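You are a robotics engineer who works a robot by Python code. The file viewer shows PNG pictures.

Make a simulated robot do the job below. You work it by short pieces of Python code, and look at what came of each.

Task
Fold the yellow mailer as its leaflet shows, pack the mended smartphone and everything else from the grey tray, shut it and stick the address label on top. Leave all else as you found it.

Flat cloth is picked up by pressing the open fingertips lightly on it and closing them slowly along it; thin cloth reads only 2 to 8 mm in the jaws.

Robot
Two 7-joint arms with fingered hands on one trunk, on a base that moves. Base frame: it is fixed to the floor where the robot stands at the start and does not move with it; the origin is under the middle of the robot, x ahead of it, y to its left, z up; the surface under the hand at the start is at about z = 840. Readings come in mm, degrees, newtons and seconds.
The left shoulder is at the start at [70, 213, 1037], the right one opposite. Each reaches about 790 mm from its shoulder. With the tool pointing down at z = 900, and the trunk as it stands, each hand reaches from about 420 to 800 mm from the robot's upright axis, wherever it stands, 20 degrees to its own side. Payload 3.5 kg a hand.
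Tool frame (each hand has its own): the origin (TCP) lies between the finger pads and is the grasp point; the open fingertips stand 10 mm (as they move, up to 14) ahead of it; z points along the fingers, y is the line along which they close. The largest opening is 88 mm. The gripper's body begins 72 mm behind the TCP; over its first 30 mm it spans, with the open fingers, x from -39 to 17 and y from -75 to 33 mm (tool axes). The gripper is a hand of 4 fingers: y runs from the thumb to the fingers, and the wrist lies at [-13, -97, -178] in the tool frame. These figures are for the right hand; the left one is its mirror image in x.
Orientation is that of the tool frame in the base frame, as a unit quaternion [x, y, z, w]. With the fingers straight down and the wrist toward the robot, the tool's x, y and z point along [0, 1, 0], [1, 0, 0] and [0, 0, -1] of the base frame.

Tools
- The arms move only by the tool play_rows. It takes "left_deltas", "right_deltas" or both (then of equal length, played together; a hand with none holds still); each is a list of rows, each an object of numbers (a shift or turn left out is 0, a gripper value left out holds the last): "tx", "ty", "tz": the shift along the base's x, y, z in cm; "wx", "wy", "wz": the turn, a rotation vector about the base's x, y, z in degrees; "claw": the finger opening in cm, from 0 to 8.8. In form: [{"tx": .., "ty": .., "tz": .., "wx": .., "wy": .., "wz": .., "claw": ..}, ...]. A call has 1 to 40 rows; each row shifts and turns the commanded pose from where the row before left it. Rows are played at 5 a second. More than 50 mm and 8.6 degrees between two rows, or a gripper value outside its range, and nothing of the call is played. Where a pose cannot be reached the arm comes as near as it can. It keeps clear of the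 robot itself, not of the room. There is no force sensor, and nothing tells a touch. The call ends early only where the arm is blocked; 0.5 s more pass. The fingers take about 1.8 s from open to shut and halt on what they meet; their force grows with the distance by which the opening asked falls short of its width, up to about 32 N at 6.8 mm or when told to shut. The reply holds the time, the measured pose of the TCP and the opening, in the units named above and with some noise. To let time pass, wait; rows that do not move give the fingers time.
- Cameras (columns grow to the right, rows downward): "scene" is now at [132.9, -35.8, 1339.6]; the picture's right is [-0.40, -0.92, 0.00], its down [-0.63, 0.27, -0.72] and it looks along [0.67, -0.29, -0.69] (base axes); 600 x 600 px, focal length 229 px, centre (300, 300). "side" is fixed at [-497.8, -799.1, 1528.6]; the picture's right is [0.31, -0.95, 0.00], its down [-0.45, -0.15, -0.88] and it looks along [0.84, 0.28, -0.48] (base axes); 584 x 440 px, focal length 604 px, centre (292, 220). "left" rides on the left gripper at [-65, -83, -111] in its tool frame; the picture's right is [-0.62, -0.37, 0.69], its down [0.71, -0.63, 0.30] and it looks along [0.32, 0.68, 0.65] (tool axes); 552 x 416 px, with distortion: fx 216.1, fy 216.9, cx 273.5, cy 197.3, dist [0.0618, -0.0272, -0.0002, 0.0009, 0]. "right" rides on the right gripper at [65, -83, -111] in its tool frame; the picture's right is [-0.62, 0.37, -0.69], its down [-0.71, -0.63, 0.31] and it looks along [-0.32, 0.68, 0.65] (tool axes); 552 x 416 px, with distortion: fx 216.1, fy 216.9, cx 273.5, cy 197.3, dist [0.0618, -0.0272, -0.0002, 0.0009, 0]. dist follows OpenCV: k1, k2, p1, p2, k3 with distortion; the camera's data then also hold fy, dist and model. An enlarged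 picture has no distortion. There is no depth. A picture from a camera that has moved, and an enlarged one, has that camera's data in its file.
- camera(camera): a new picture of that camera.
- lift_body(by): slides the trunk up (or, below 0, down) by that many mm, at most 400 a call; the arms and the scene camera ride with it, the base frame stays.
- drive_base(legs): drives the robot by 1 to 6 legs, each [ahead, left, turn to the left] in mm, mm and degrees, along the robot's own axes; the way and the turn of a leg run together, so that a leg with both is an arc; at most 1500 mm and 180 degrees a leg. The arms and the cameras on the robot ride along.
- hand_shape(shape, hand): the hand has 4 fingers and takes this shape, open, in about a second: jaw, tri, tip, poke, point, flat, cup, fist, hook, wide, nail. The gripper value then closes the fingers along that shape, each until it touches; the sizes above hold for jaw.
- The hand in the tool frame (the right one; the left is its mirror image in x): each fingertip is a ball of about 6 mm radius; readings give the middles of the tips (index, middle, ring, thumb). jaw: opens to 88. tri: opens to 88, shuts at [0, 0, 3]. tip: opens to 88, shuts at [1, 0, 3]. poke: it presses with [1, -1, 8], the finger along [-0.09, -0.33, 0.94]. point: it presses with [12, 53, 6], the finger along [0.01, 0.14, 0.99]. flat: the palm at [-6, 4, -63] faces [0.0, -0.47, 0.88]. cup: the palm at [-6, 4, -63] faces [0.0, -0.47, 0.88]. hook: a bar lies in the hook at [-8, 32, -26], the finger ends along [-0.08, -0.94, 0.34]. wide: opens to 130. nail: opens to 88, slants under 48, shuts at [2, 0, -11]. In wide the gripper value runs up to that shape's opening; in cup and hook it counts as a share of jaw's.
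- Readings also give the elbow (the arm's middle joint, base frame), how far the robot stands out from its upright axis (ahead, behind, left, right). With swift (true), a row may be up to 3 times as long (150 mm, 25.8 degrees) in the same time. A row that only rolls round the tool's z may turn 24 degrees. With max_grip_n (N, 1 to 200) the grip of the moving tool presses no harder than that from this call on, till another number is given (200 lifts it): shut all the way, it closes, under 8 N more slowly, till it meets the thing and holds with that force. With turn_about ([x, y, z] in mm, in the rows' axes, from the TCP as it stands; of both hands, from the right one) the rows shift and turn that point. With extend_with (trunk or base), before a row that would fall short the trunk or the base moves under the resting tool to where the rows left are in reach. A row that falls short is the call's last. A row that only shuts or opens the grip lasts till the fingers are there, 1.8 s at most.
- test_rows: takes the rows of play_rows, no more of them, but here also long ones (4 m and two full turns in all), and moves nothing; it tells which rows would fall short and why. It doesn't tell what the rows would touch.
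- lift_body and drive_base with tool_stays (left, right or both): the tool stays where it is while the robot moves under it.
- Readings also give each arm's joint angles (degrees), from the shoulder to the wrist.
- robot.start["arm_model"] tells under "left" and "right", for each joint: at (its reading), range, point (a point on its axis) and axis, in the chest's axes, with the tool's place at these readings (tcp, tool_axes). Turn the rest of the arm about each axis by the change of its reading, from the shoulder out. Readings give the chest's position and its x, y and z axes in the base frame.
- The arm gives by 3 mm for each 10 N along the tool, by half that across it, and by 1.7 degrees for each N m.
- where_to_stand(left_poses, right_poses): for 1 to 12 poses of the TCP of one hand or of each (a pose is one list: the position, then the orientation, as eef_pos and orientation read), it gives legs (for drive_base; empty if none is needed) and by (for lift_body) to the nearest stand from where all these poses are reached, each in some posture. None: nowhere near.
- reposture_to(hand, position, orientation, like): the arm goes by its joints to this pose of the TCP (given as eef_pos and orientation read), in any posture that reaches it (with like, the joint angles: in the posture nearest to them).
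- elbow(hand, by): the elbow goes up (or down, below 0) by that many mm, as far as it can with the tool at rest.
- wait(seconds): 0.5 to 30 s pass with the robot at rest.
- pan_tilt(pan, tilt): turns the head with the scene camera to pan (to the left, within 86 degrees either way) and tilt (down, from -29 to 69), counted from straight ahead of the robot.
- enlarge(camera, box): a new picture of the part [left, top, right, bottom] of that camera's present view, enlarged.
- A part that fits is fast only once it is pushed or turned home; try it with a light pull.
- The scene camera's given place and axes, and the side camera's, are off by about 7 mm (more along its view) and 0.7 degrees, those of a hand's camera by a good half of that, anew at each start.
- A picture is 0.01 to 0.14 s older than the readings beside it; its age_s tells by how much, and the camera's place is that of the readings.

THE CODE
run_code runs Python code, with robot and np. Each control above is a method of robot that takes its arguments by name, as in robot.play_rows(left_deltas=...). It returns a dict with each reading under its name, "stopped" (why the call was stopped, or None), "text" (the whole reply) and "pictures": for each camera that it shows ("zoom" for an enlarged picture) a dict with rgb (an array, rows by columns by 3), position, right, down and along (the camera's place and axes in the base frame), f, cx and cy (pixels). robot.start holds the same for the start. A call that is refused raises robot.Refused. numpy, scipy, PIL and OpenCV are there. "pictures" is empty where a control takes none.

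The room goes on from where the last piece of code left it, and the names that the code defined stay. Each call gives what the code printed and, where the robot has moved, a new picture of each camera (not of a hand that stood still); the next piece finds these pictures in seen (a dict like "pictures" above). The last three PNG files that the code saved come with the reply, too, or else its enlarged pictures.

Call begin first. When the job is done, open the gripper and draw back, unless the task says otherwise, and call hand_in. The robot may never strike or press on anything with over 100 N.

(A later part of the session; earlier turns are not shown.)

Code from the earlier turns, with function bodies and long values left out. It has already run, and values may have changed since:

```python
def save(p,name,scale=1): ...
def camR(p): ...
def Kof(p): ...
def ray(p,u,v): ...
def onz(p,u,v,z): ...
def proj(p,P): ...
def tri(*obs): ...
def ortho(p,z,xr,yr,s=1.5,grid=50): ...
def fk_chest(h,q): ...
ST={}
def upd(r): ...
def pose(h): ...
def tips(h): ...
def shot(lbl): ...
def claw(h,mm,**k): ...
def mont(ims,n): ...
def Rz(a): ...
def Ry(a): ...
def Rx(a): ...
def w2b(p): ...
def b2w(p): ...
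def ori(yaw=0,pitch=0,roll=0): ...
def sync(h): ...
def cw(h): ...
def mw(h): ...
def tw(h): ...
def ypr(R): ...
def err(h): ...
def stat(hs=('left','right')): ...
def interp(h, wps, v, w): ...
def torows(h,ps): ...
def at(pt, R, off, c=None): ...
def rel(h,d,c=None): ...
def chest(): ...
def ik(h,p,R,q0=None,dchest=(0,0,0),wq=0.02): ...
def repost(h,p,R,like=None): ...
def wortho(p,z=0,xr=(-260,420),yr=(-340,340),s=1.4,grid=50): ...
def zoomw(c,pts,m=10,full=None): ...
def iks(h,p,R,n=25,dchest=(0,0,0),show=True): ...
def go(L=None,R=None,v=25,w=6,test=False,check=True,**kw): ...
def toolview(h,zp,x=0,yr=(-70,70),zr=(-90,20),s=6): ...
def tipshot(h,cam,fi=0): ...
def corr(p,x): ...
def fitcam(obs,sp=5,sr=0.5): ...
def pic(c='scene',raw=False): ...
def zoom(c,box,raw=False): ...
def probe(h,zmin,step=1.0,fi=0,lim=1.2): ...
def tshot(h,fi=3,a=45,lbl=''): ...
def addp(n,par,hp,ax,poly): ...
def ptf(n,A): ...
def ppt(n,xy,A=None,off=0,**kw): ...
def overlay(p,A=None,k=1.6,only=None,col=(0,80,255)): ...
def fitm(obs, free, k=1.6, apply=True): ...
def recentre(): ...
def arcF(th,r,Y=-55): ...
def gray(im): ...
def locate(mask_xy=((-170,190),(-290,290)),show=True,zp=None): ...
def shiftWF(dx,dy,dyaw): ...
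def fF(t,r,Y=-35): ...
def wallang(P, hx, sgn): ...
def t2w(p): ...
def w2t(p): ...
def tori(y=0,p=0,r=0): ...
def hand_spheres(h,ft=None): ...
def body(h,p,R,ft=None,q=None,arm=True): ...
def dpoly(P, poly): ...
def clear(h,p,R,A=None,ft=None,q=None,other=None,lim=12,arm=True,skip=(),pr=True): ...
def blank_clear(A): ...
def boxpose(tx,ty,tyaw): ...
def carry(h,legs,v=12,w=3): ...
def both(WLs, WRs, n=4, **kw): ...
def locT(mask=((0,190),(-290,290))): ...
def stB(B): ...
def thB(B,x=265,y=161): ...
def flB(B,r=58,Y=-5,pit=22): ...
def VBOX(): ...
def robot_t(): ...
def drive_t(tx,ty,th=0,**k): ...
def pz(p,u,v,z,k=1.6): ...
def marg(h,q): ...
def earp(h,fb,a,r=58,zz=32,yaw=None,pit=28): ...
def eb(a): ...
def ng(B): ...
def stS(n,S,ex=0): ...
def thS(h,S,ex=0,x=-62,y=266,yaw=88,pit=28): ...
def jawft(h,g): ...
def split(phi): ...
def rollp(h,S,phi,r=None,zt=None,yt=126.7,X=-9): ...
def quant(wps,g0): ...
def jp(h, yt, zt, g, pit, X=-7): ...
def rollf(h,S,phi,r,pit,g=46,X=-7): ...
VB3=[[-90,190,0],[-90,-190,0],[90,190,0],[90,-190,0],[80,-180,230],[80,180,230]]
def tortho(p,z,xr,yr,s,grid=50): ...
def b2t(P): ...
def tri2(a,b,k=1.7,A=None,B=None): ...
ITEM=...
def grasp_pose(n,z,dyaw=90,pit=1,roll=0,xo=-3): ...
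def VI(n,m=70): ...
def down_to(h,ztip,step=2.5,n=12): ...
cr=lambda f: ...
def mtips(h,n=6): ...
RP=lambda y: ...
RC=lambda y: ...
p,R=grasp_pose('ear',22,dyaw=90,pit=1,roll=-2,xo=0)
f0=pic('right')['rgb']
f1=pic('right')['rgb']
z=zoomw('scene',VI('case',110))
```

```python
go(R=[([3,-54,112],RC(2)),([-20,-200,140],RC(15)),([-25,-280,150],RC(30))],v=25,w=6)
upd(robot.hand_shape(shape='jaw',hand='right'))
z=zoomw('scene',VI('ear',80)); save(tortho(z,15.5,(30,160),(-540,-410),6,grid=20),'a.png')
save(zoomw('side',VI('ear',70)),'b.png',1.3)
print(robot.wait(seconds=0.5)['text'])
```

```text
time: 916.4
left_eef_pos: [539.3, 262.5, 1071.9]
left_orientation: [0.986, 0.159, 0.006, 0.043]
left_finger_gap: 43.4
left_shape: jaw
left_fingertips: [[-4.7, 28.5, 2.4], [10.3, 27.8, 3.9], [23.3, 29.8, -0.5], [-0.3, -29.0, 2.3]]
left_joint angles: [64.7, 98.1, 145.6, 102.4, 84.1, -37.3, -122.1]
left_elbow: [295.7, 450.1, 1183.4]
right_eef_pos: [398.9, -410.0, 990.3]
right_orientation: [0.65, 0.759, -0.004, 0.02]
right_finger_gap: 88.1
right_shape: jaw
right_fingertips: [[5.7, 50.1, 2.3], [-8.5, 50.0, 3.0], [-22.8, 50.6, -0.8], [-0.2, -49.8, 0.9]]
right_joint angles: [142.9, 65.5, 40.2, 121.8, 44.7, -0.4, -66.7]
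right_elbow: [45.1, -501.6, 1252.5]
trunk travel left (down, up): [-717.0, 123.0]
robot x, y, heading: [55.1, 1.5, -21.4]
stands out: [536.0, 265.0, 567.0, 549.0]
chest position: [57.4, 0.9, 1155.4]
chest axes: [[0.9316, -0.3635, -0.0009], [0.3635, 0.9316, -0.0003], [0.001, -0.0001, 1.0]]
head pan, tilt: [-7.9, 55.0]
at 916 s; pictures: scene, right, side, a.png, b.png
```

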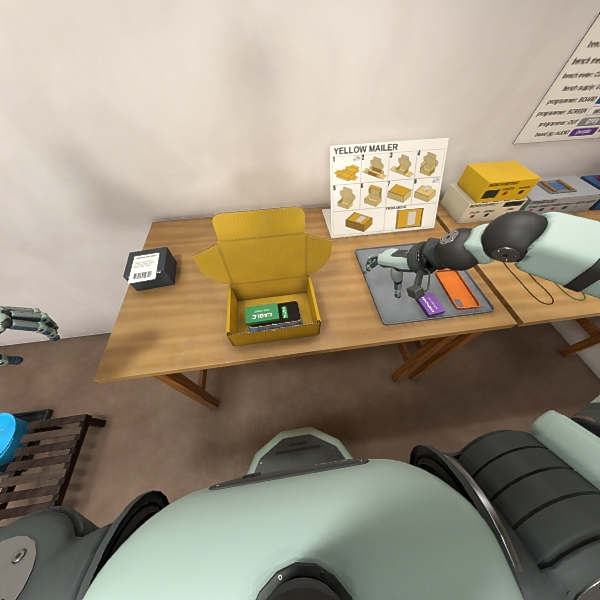

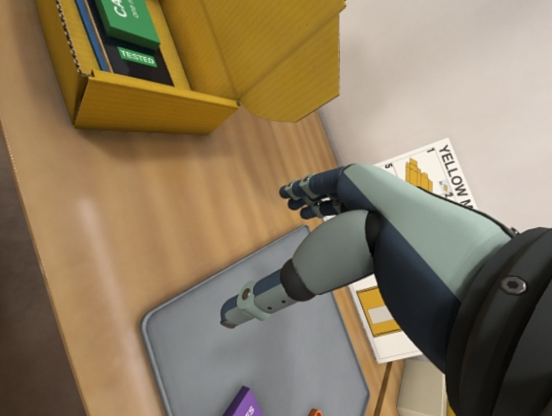

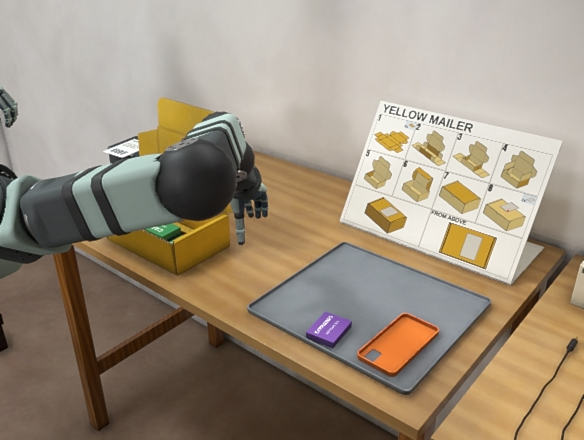

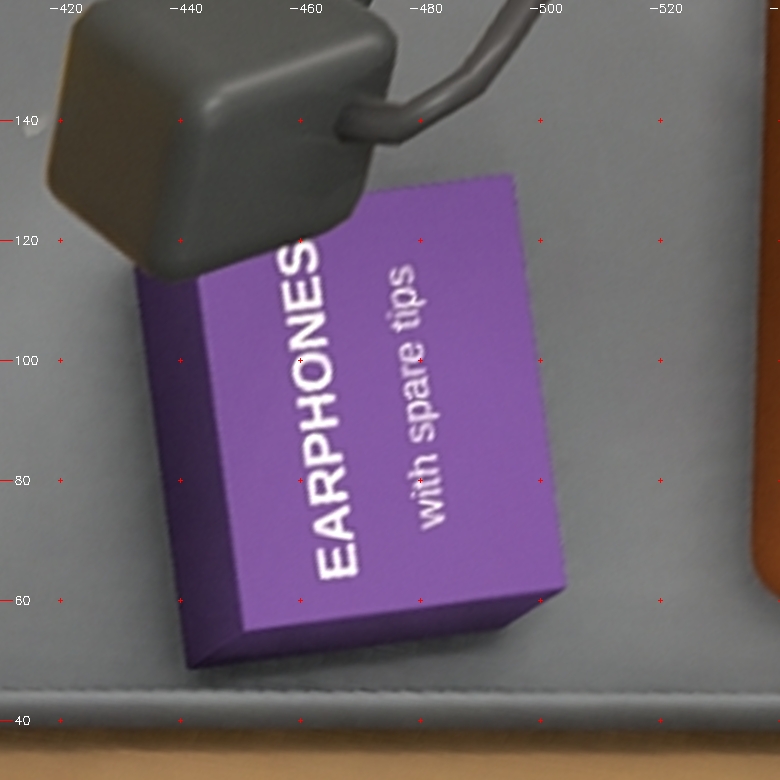

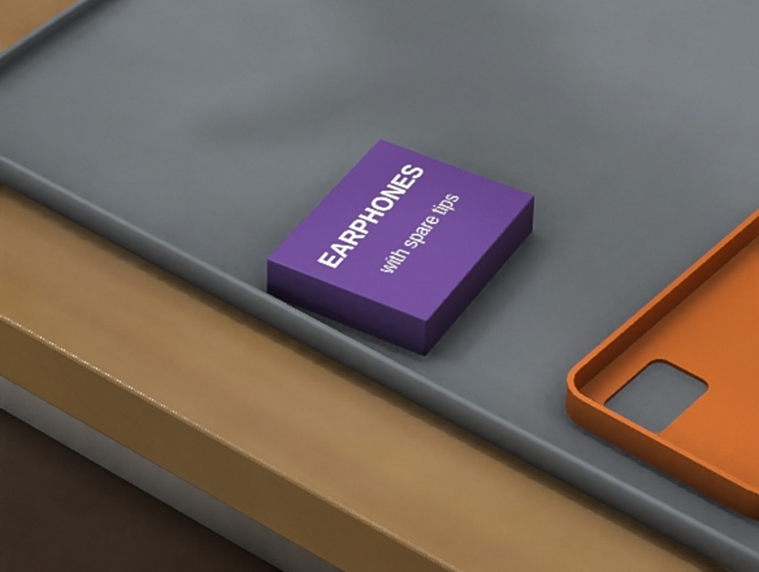

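```python
ITEM['ear']=((93,-473),7.3,54.5,15.5)
p,R=grasp_pose('ear',20,dyaw=90,pit=1,roll=4,xo=-5)
p=p+[-1,-1,0]
go(R=[(p+[0,0,100],R,68),(p+[0,0,15],R)],v=20,w=6)
go(R=[(p,R)],v=5)
print(w2t(tw('right')).round(1))
down_to('right',10.6,step=2)
claw('right',0,max_grip_n=7)
upd(robot.wait(seconds=1))
stat(('right',)); print(np.array(ST['right_fingertips']).round(1).tolist())
f0=pic('right')['rgb']
go(R=[rel('right',[0,0,9])],v=3,check=False)
f1=pic('right')['rgb']
for i in range(3):
    upd(robot.wait(seconds=3)); print(ST['right_finger_gap'],np.array(ST['right_fingertips']).round(1).tolist())
f2=pic('right')['rgb']
save(np.hstack([cr(f0),cr(f1),cr(f2)]),'a.png')
save(zoomw('side',VI('ear',70)),'b.png',1.3)
```

```text
[[  78.  -433.8   16.7]
 [  91.5 -432.    16.9]
 [ 105.2 -429.5   18.7]
 [  92.7 -512.    16.3]]
[ -32.9 -474.6   18.3] [ 1.2  0.9 -1.4] [13.8 14.  15.7 13.4]
[ -32.9 -474.6   16.3] [ 1.1  2.  -0.8] [12.4 12.6 14.3 12. ]
[ -32.9 -474.6   14.6] [ 1.8  0.4 -0.6] [10.9 11.1 12.9 10.5]
R tcp [ -31.3 -474.    14.3] ypr [97.1  1.   4.2] err [ 1.6  0.7 -0.3] [-0.   0.2 -0.2] gap 53.1 idx [ -39.8 -446.8   11.8] th [ -27.1 -509.3   10.5] q [ 103   46   18   47   19  -83 -149]
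[[4.8, 28.0, 3.3], [-9.6, 27.6, 2.7], [-23.2, 29.2, -0.4], [0.0, -35.6, 3.2]]
50.9 [[5.0, 27.0, 3.5], [-8.7, 27.3, 3.2], [-22.7, 28.3, 0.5], [-0.5, -36.1, 3.0]]
50.9 [[5.0, 27.0, 3.5], [-8.5, 27.2, 3.3], [-22.7, 28.3, 0.5], [0.5, -35.8, 3.5]]
50.9 [[5.0, 27.0, 3.5], [-8.5, 27.2, 3.3], [-22.7, 28.3, 0.5], [-0.1, -36.0, 3.2]]
at 935 s; pictures: scene, right, side, a.png, b.png
```

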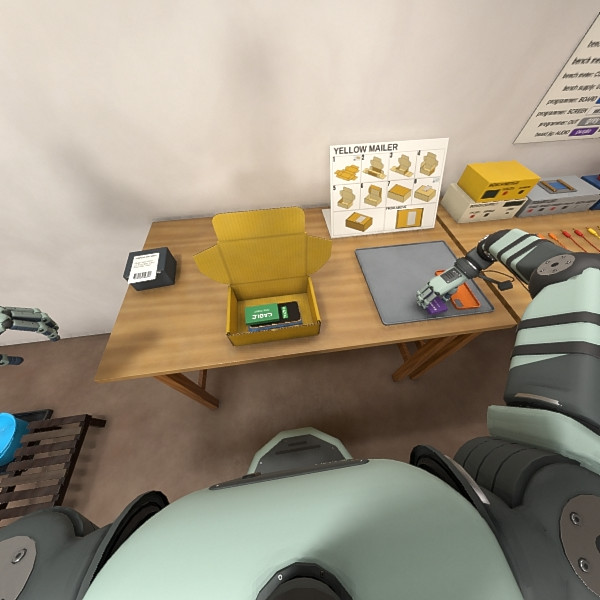

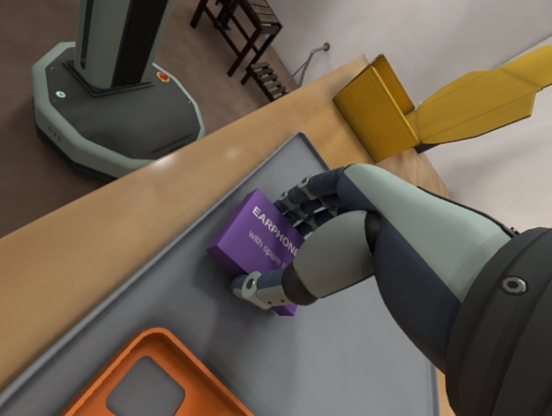

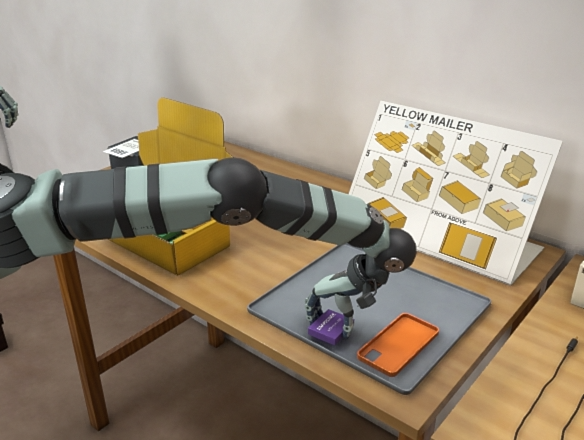

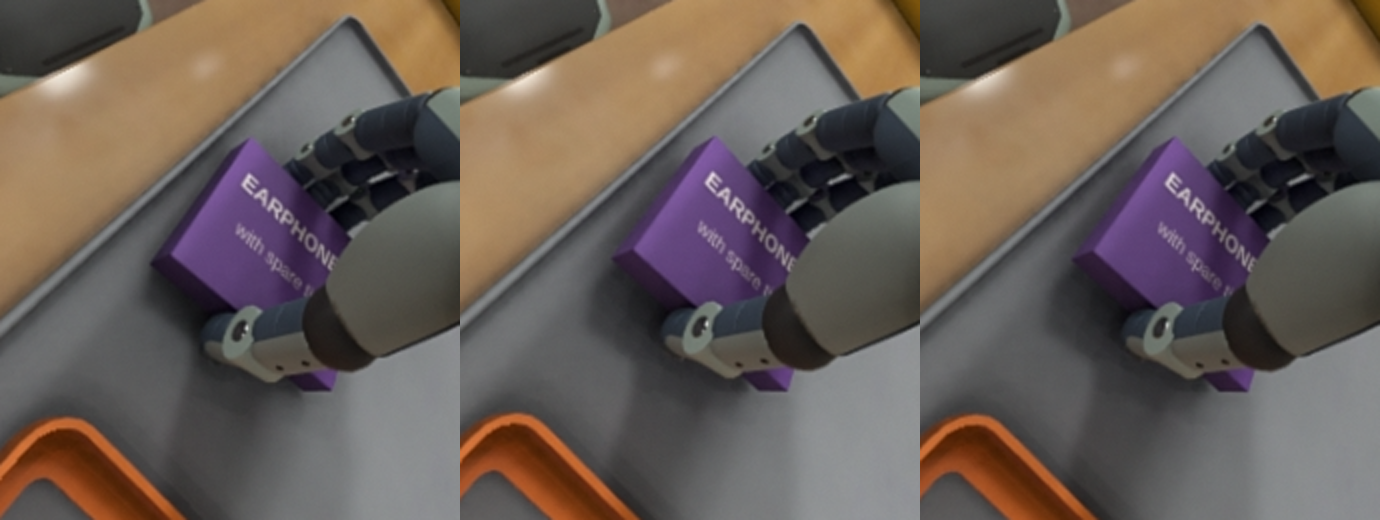

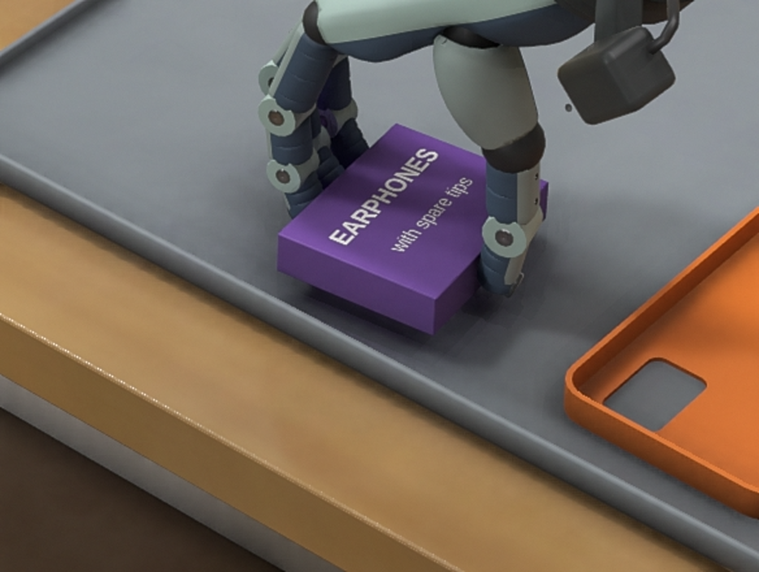

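```python
RE=lambda y: ori(y,1,4)
def held(lo=47):
    g=ST['right_finger_gap']; f=np.array(ST['right_fingertips']); w=f[0,1]-f[3,1]-12
    print('gap',g,'w',round(w,1),mw('right')[0].round(0))
    if w<lo: raise RuntimeError('lost')
go(R=[rel('right',[10,5,10])],v=4); held()
go(R=[([-10,-420,36],RE(70))],v=8,w=3); held()
go(R=[([-10,-300,40],RE(25))],v=10,w=3); held()
go(R=[([-15,-215,45],RE(5))],v=10,w=3); held()
f0=pic('right')['rgb']
go(R=[([-15,-215,108],RE(5))],v=8,w=3); held()
go(R=[([-5,-130,108],RE(3)),([7.5,-49,106],RE(2))],v=12,w=3); held()
go(R=[([7.5,-49,49],RE(2))],v=8); held()
f1=pic('right')['rgb']
save(np.hstack([cr(f2),cr(f0),cr(f1)]),'b.png')
save(zoomw('side',[[a,b,c] for a in (-80,80) for b in(-120,120) for c in (0,90)]),'a.png',1.5)
```

```text
gap 50.8 w 51.3 [ -22. -469.   32.]
gap 50.8 w 51.3 [  -8. -418.   34.]
gap 51.1 w 50.6 [  -9. -298.   39.]
gap 51.1 w 50.6 [ -14. -213.   45.]
gap 50.6 w 51.6 [ -15. -212.  108.]
gap 51.1 w 51.6 [  9. -48. 106.]
gap 51.1 w 51.6 [  9. -48.  50.]
at 953 s; pictures: scene, right, side, b.png, a.png
```

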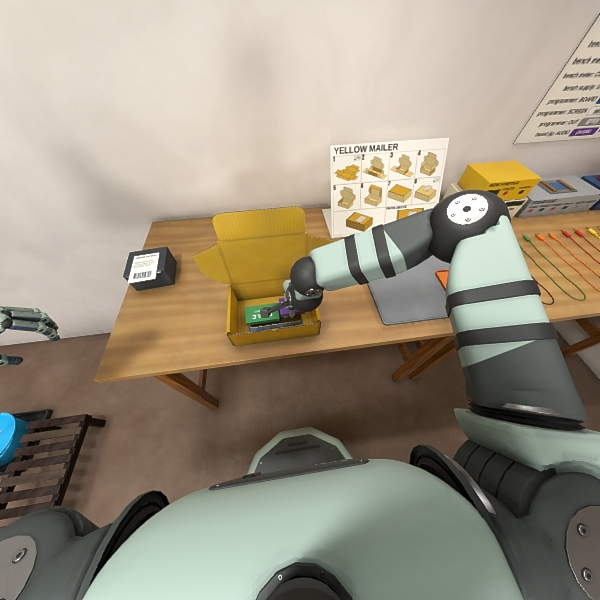

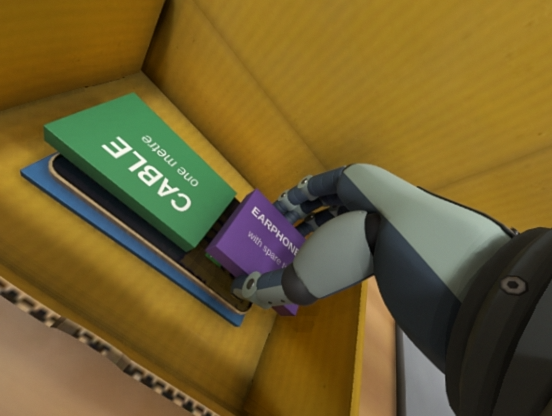

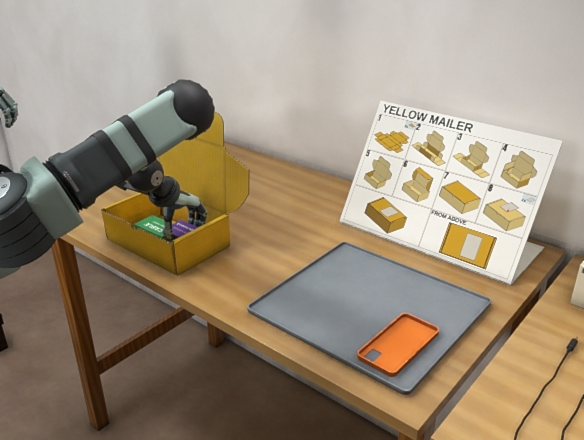

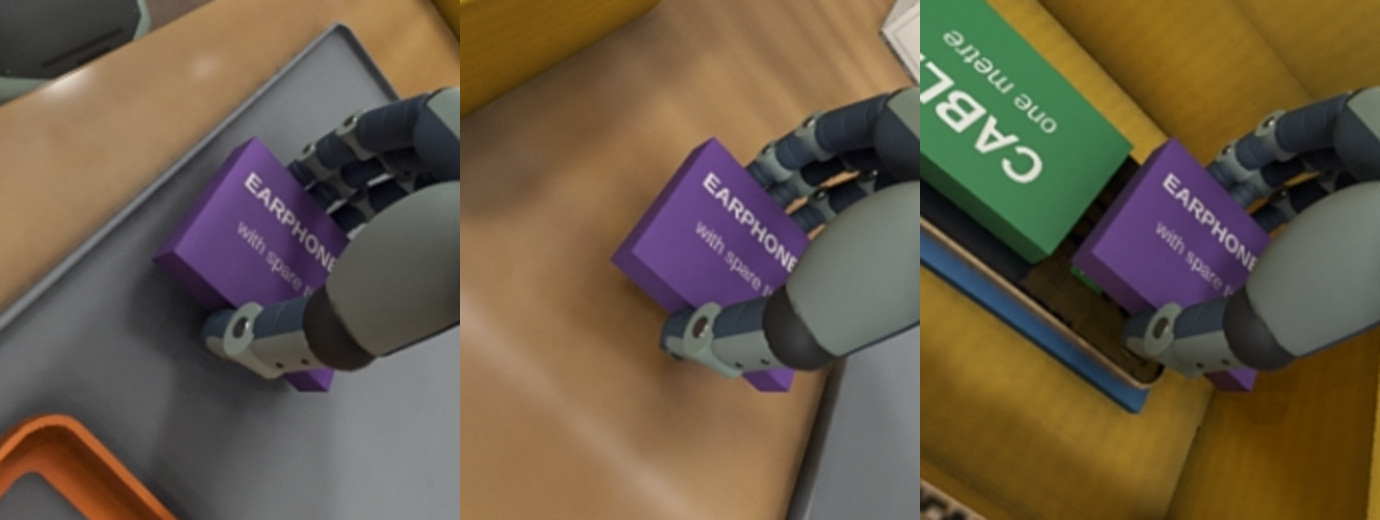

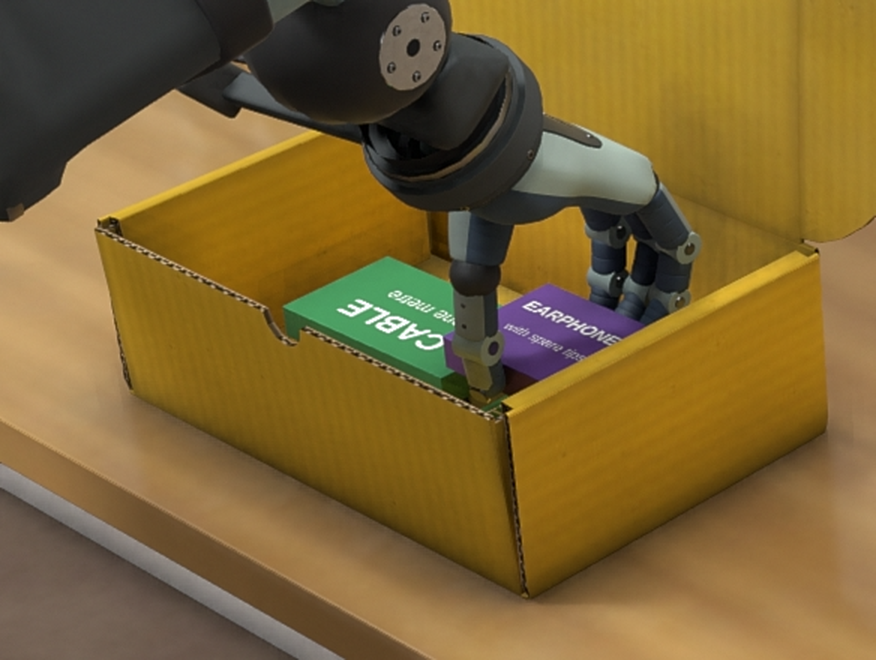

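```python
go(R=[([7.5,-50,38],RE(2))],v=4); held(); print(err('right')[0])
go(R=[([7.5,-50,28],RE(2))],v=2); held(); print(err('right')[0])
f1=pic('right')['rgb']
claw('right',68)
upd(robot.wait(seconds=0.5))
go(R=[([5,-50,60],RE(2))],v=8)
go(R=[([-5,-50,130],RE(0)),([-20,-200,140],RE(15)),([-30,-277,140],RE(40))],v=25,w=6)
z=zoomw('scene',VB3,10); save(wortho(z,31,(-100,100),(-130,130),3,grid=20),'a.png')
drive_t(-338,-146)
go(R=[(t2w([130,-420,160]),RE(50))])
z=zoomw('scene',VI('case',110)); save(tortho(z,14,(40,250),(-670,-500),4,grid=20),'b.png')
```

```text
gap 51.1 w 51.6 [  9. -49.  37.]
[ 1.6  0.9 -0.8]
gap 51.1 w 51.6 [  8. -48.  28.]
[ 0.7  1.6 -0.5]
robot (array([-335.3, -142.7,    0. ]), 0.10000000000000142)
at 966 s; pictures: scene, right, left, side, a.png, b.png
```

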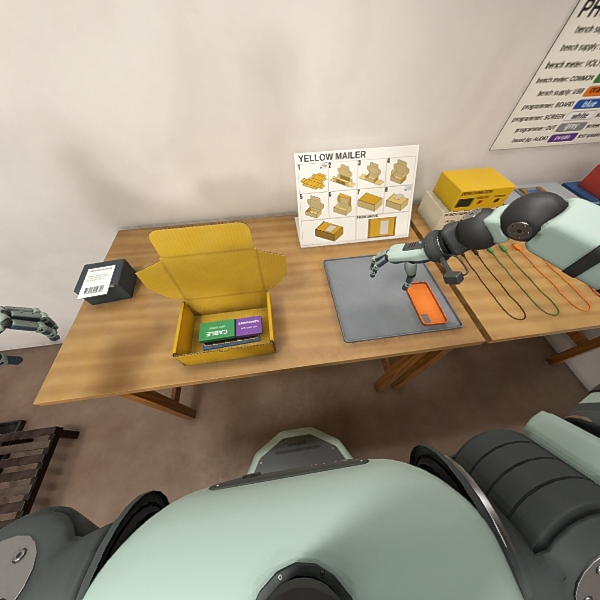

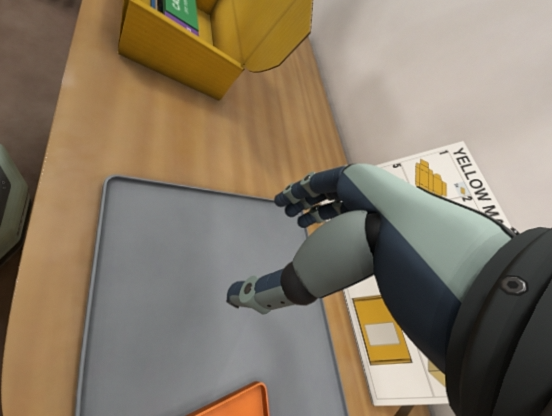

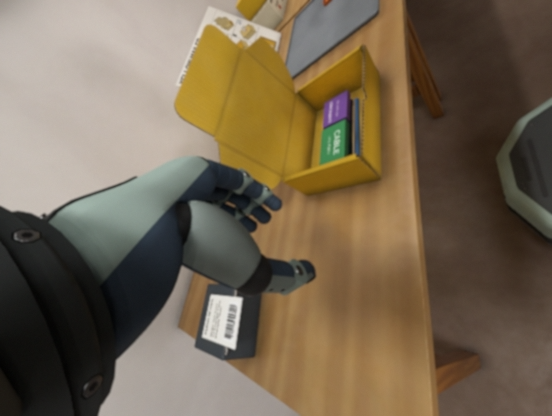

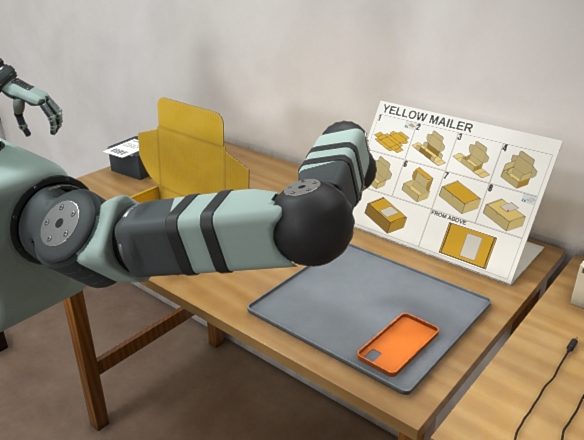

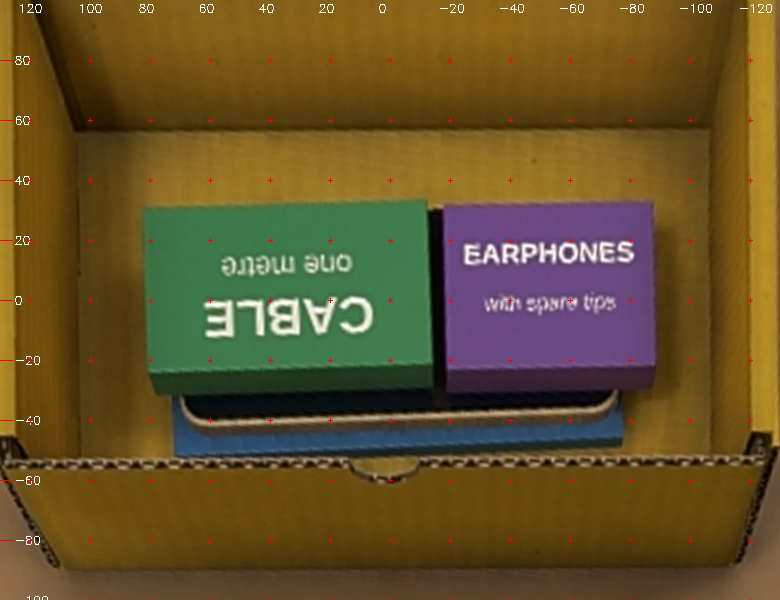

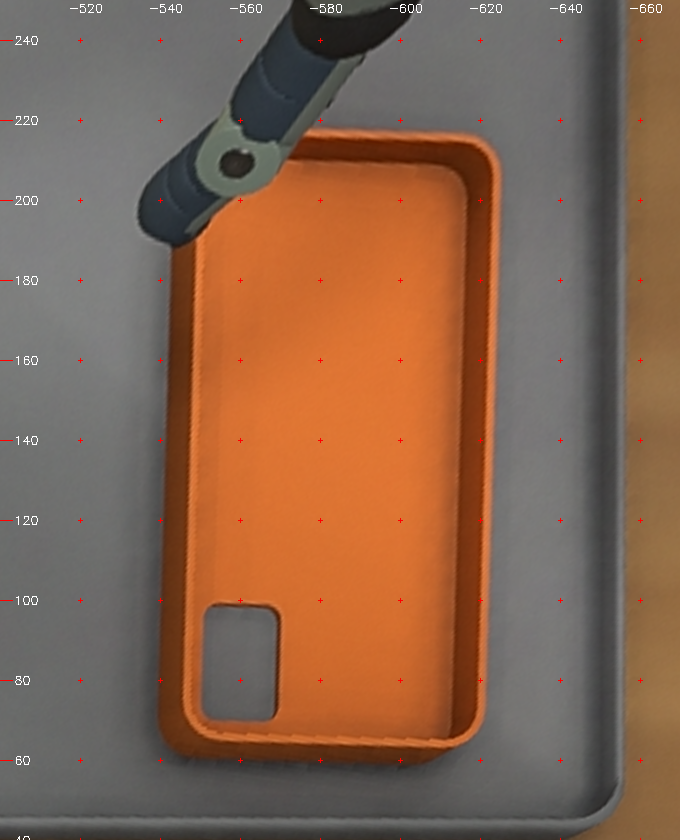

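```python
ITEM['case']=((141,-585.6),-1.7,75,14)
p,R=grasp_pose('case',21,dyaw=90,pit=1,roll=5,xo=-4)
p=p+[-1,-1,0]
go(R=[(p+[0,0,100],R,88),(p+[0,0,15],R)],v=20,w=6)
go(R=[(p,R)],v=5)
stat(('right',));print(w2t(tw('right')).round(1))
save(mont([tshot('right',3,60),tshot('right',1,60)],2),'b.png')
save(zoomw('side',VI('case',90)),'a.png',1.3)
```

```text
R tcp [  15.4 -585.9   21.6] ypr [88.   1.3  5.4] err [-0.6  0.6  0.3] [ 0.4  0.4 -0.3] gap 82.9 idx [  13.  -536.6   21.1] th [  13.6 -635.4   19. ] q [ 104   48   25   49   28  -78 -146]
[[ 133.  -536.6   21.1]
 [ 146.  -536.2   19. ]
 [ 160.6 -536.6   20.4]
 [ 133.6 -635.4   19. ]]
at 971 s; pictures: scene, right, side, b.png, a.png
```

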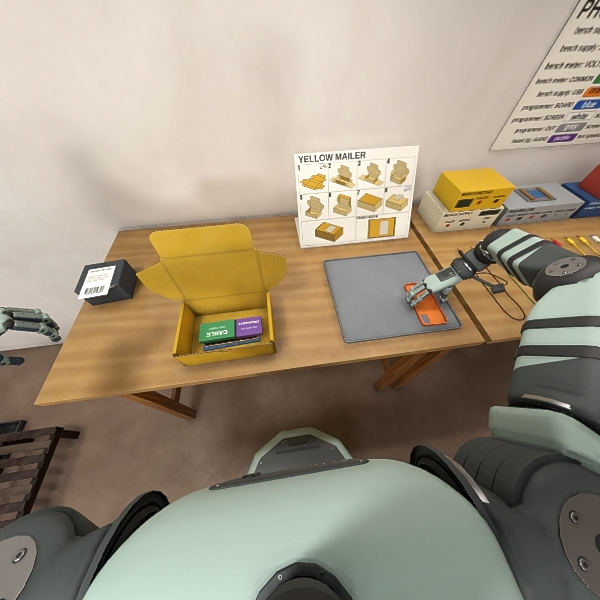

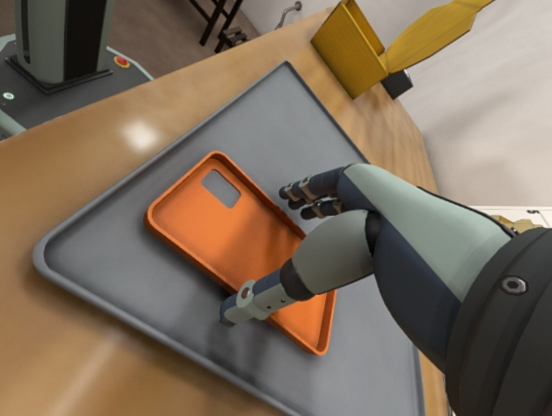

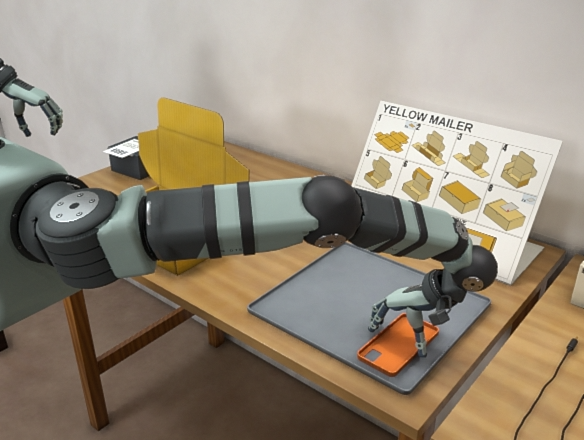

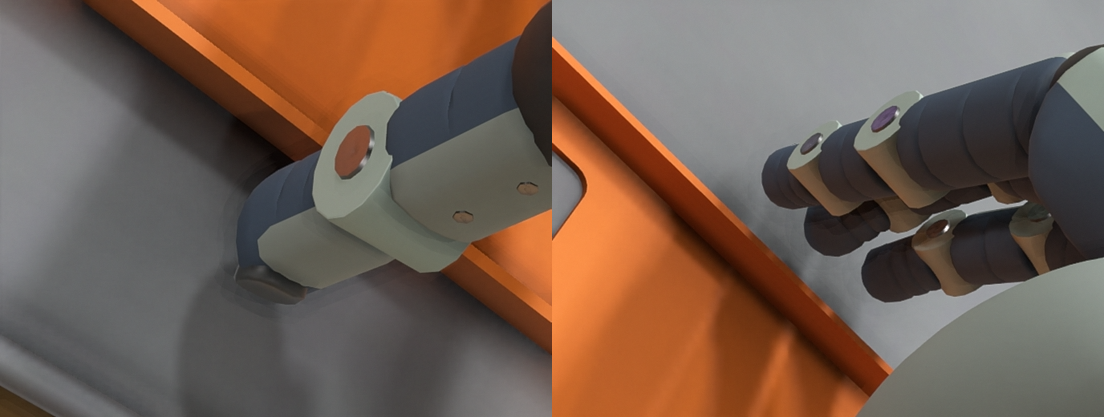

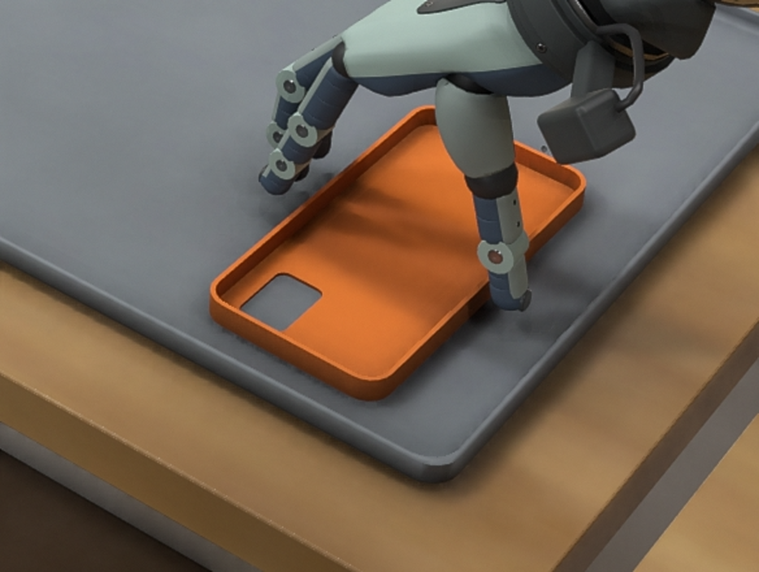

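```python
down_to('right',9.8,step=2.5)
claw('right',0,max_grip_n=7)
upd(robot.wait(seconds=1))
stat(('right',)); print(np.array(ST['right_fingertips']).round(1).tolist()); print(w2t(tw('right')).round(1))
f0=pic('right')['rgb']
go(R=[rel('right',[0,0,9])],v=3,check=False)
f1=pic('right')['rgb']
for i in range(3):
    upd(robot.wait(seconds=3)); print(ST['right_finger_gap'],np.array(ST['right_fingertips']).round(1).tolist())
f2=pic('right')['rgb']
save(np.hstack([cr(f0),cr(f1),cr(f2)]),'a.png')
save(zoomw('side',VI('case',90)),'b.png',1.3)
```

```text
[  16.  -586.5   18.8] [-0.  -0.9 -0.4] [17.9 15.8 17.2 15.8]
[  16.  -586.5   16.3] [ 0.6  0.8 -2.4] [13.4 11.3 12.7 11.3]
[  16.  -586.5   14.5] [-1.  -0.9 -0.3] [13.7 11.6 13.  11.6]
[  16.  -586.5   12.4] [-0.5  1.   0.3] [12.3 10.2 11.7 10. ]
[  16.  -586.5   11.4] [-0.7  1.2  1.7] [12.7 10.7 12.3 10.4]
[  16.  -586.5   10.4] [-1.1  1.3  2.3] [12.4 10.4 12.   9.9]
[  16.  -586.5    9.4] [-0.8  1.2  3.4] [12.5 10.5 12.1 10.5]
[  16.  -586.5    8.4] [-1.1  1.3  4.5] [12.7 10.7 12.3 10.5]
R tcp [  16.  -584.4   12.8] ypr [88.6  1.8  4.8] err [0.  2.1 4.4] [ 0.8 -0.2  0.3] gap 80.5 idx [  12.  -541.9   11.8] th [  14.8 -633.8    9.6] q [ 101   48   26   48   27  -78 -146]
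[[4.9, 42.4, 2.8], [-9.4, 45.3, 2.1], [-23.2, 41.3, 0.3], [-0.1, -49.5, 1.6]]
[[ 132.  -541.9   11.8]
 [ 146.3 -539.3   11.4]
 [ 160.1 -543.7   11.9]
 [ 134.8 -633.8    9.6]]
70.9 [[4.7, 37.0, 4.4], [-9.3, 37.3, 2.4], [-22.4, 37.0, 0.3], [0.9, -47.5, 1.3]]
70.8 [[4.7, 37.0, 4.4], [-9.6, 36.9, 3.3], [-23.0, 35.4, 0.1], [1.0, -47.6, 1.6]]
71.2 [[4.7, 37.0, 4.4], [-9.0, 37.5, 3.1], [-23.0, 35.4, 0.1], [0.2, -48.3, 1.3]]
at 987 s; pictures: scene, right, side, a.png, b.png
```

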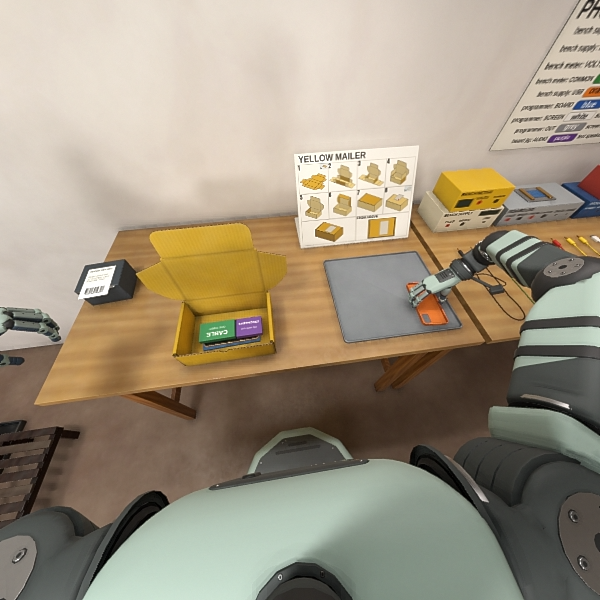

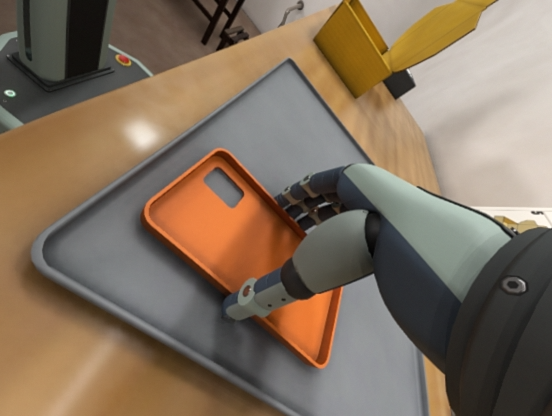

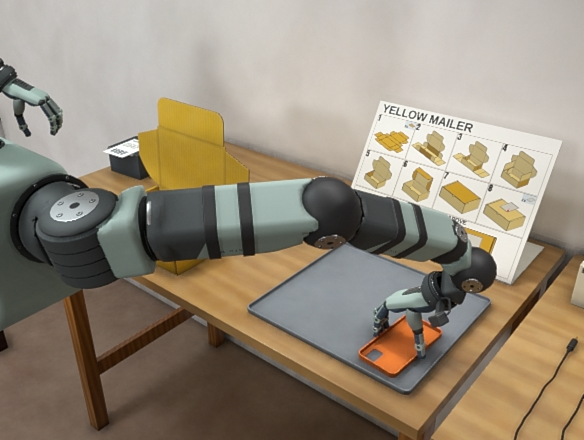

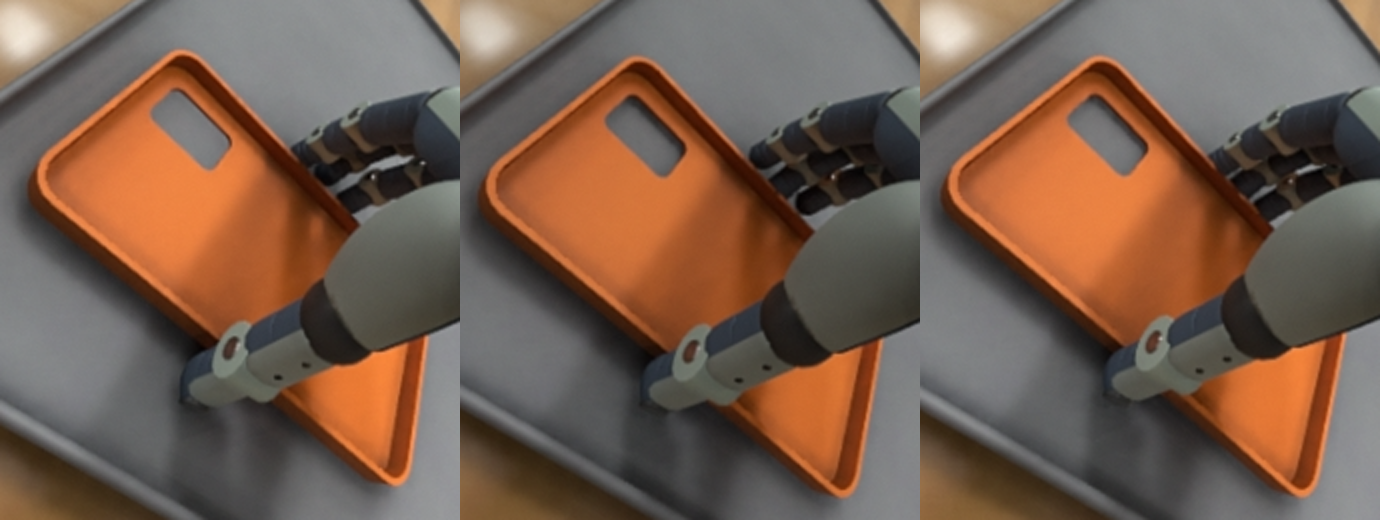

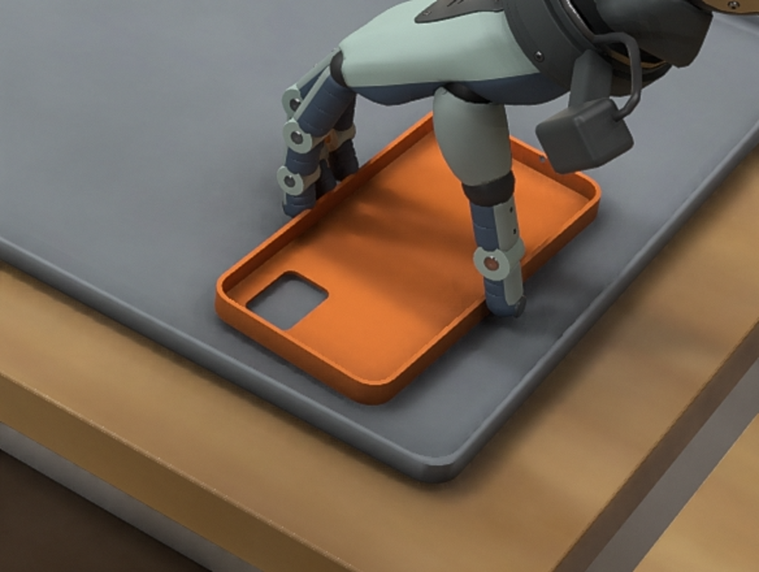

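```python
go(R=[rel('right',[0,0,-2])],v=3,check=False)
claw('right',88); upd(robot.wait(seconds=0.5))
p,R=grasp_pose('case',16,dyaw=90,pit=1,roll=4,xo=-4)
p=p+[0,-4,0]
go(R=[(p,R)],v=3)
print(w2t(tw('right')).round(1))
go(R=[rel('right',[0,0,-2.2])],v=3,check=False)
print(w2t(tw('right')).round(1), err('right')[0])
claw('right',0,max_grip_n=7)
upd(robot.wait(seconds=2))
stat(('right',)); print(np.array(ST['right_fingertips']).round(1).tolist()); print(w2t(tw('right')).round(1))
save(zoomw('side',VI('case',90)),'b.png',1.3)
```

```text
[[ 131.2 -540.    14.3]
 [ 146.3 -540.1   12.9]
 [ 161.4 -539.3   14.3]
 [ 133.6 -639.5   13.3]]
[[ 131.7 -539.3   13.2]
 [ 146.7 -539.3   11.7]
 [ 161.9 -538.5   13.2]
 [ 134.3 -638.7   12.1]] [-1.1  0.9 -0.3]
R tcp [  15.4 -588.5   13.7] ypr [88.3  1.   4.2] err [-1.6  0.9 -0.4] [ 0.   0.2 -0. ] gap 70.3 idx [  11.7 -546.2   11.4] th [  12.3 -630.7   11. ] q [ 103   48   26   49   26  -77 -146]
[[4.7, 42.2, 3.4], [-10.0, 42.9, 2.9], [-23.0, 43.4, 0.4], [1.7, -42.3, 2.1]]
[[ 131.7 -546.2   11.4]
 [ 146.4 -545.9   10.8]
 [ 159.6 -545.8   12.4]
 [ 132.3 -630.7   11. ]]
at 999 s; pictures: scene, right, side, b.png
```

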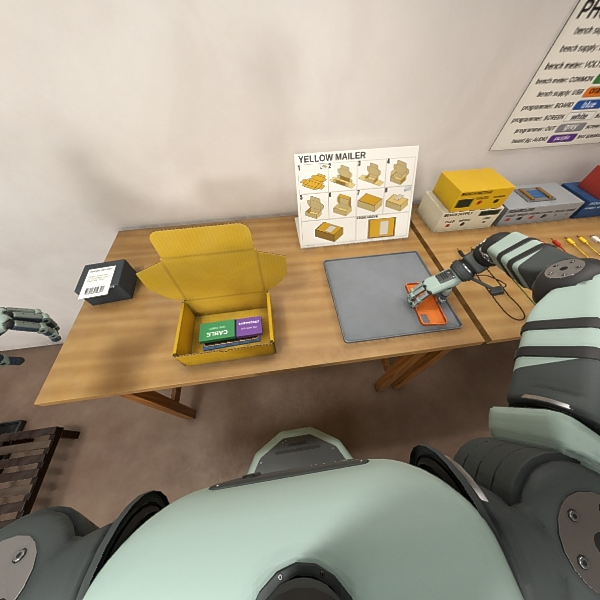

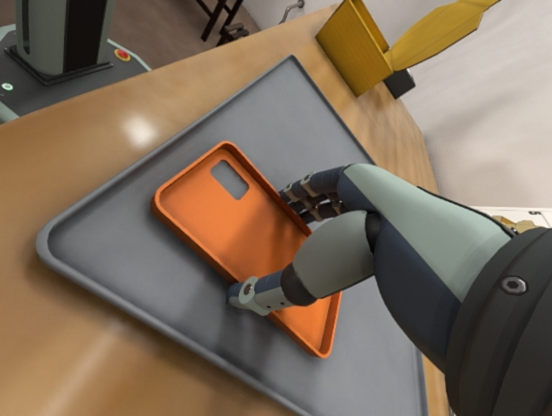

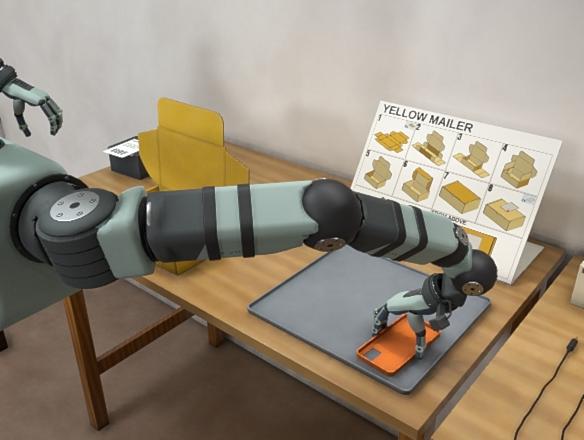

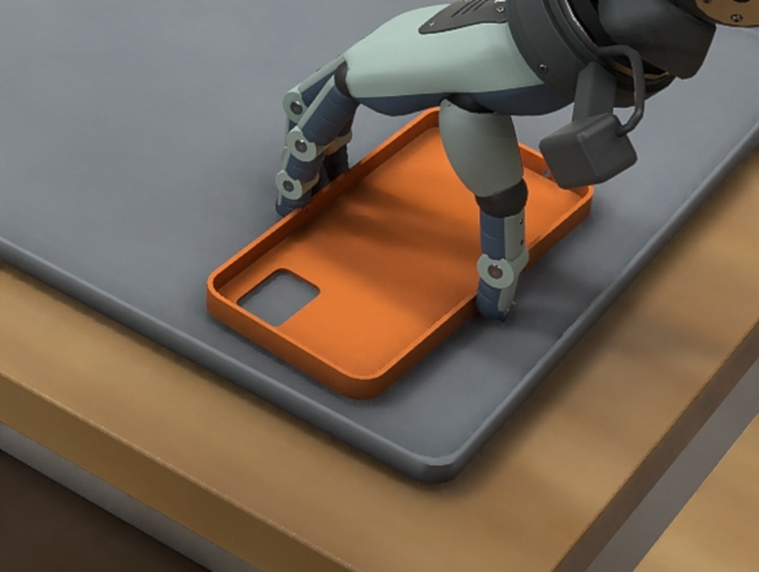

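```python
f0=pic('right')['rgb']
go(R=[rel('right',[0,0,10])],v=3,check=False)
f1=pic('right')['rgb']
for i in range(3):
    upd(robot.wait(seconds=3)); print(ST['right_finger_gap'],np.array(ST['right_fingertips']).round(1).tolist())
f2=pic('right')['rgb']
save(np.hstack([cr(f0),cr(f1),cr(f2)]),'a.png')
save(zoomw('side',VI('case',90)),'b.png',1.3)
```

```text
70.3 [[4.7, 42.2, 3.4], [-10.0, 42.9, 2.9], [-23.0, 43.4, 0.4], [0.8, -41.7, 2.1]]
70.3 [[4.7, 42.2, 3.4], [-10.0, 42.9, 2.9], [-23.0, 43.4, 0.4], [0.8, -41.7, 2.1]]
71.0 [[3.4, 41.3, 3.6], [-9.5, 42.4, 2.5], [-23.0, 43.4, 0.4], [0.9, -42.4, 2.0]]
at 1009 s; pictures: scene, right, side, a.png, b.png
```

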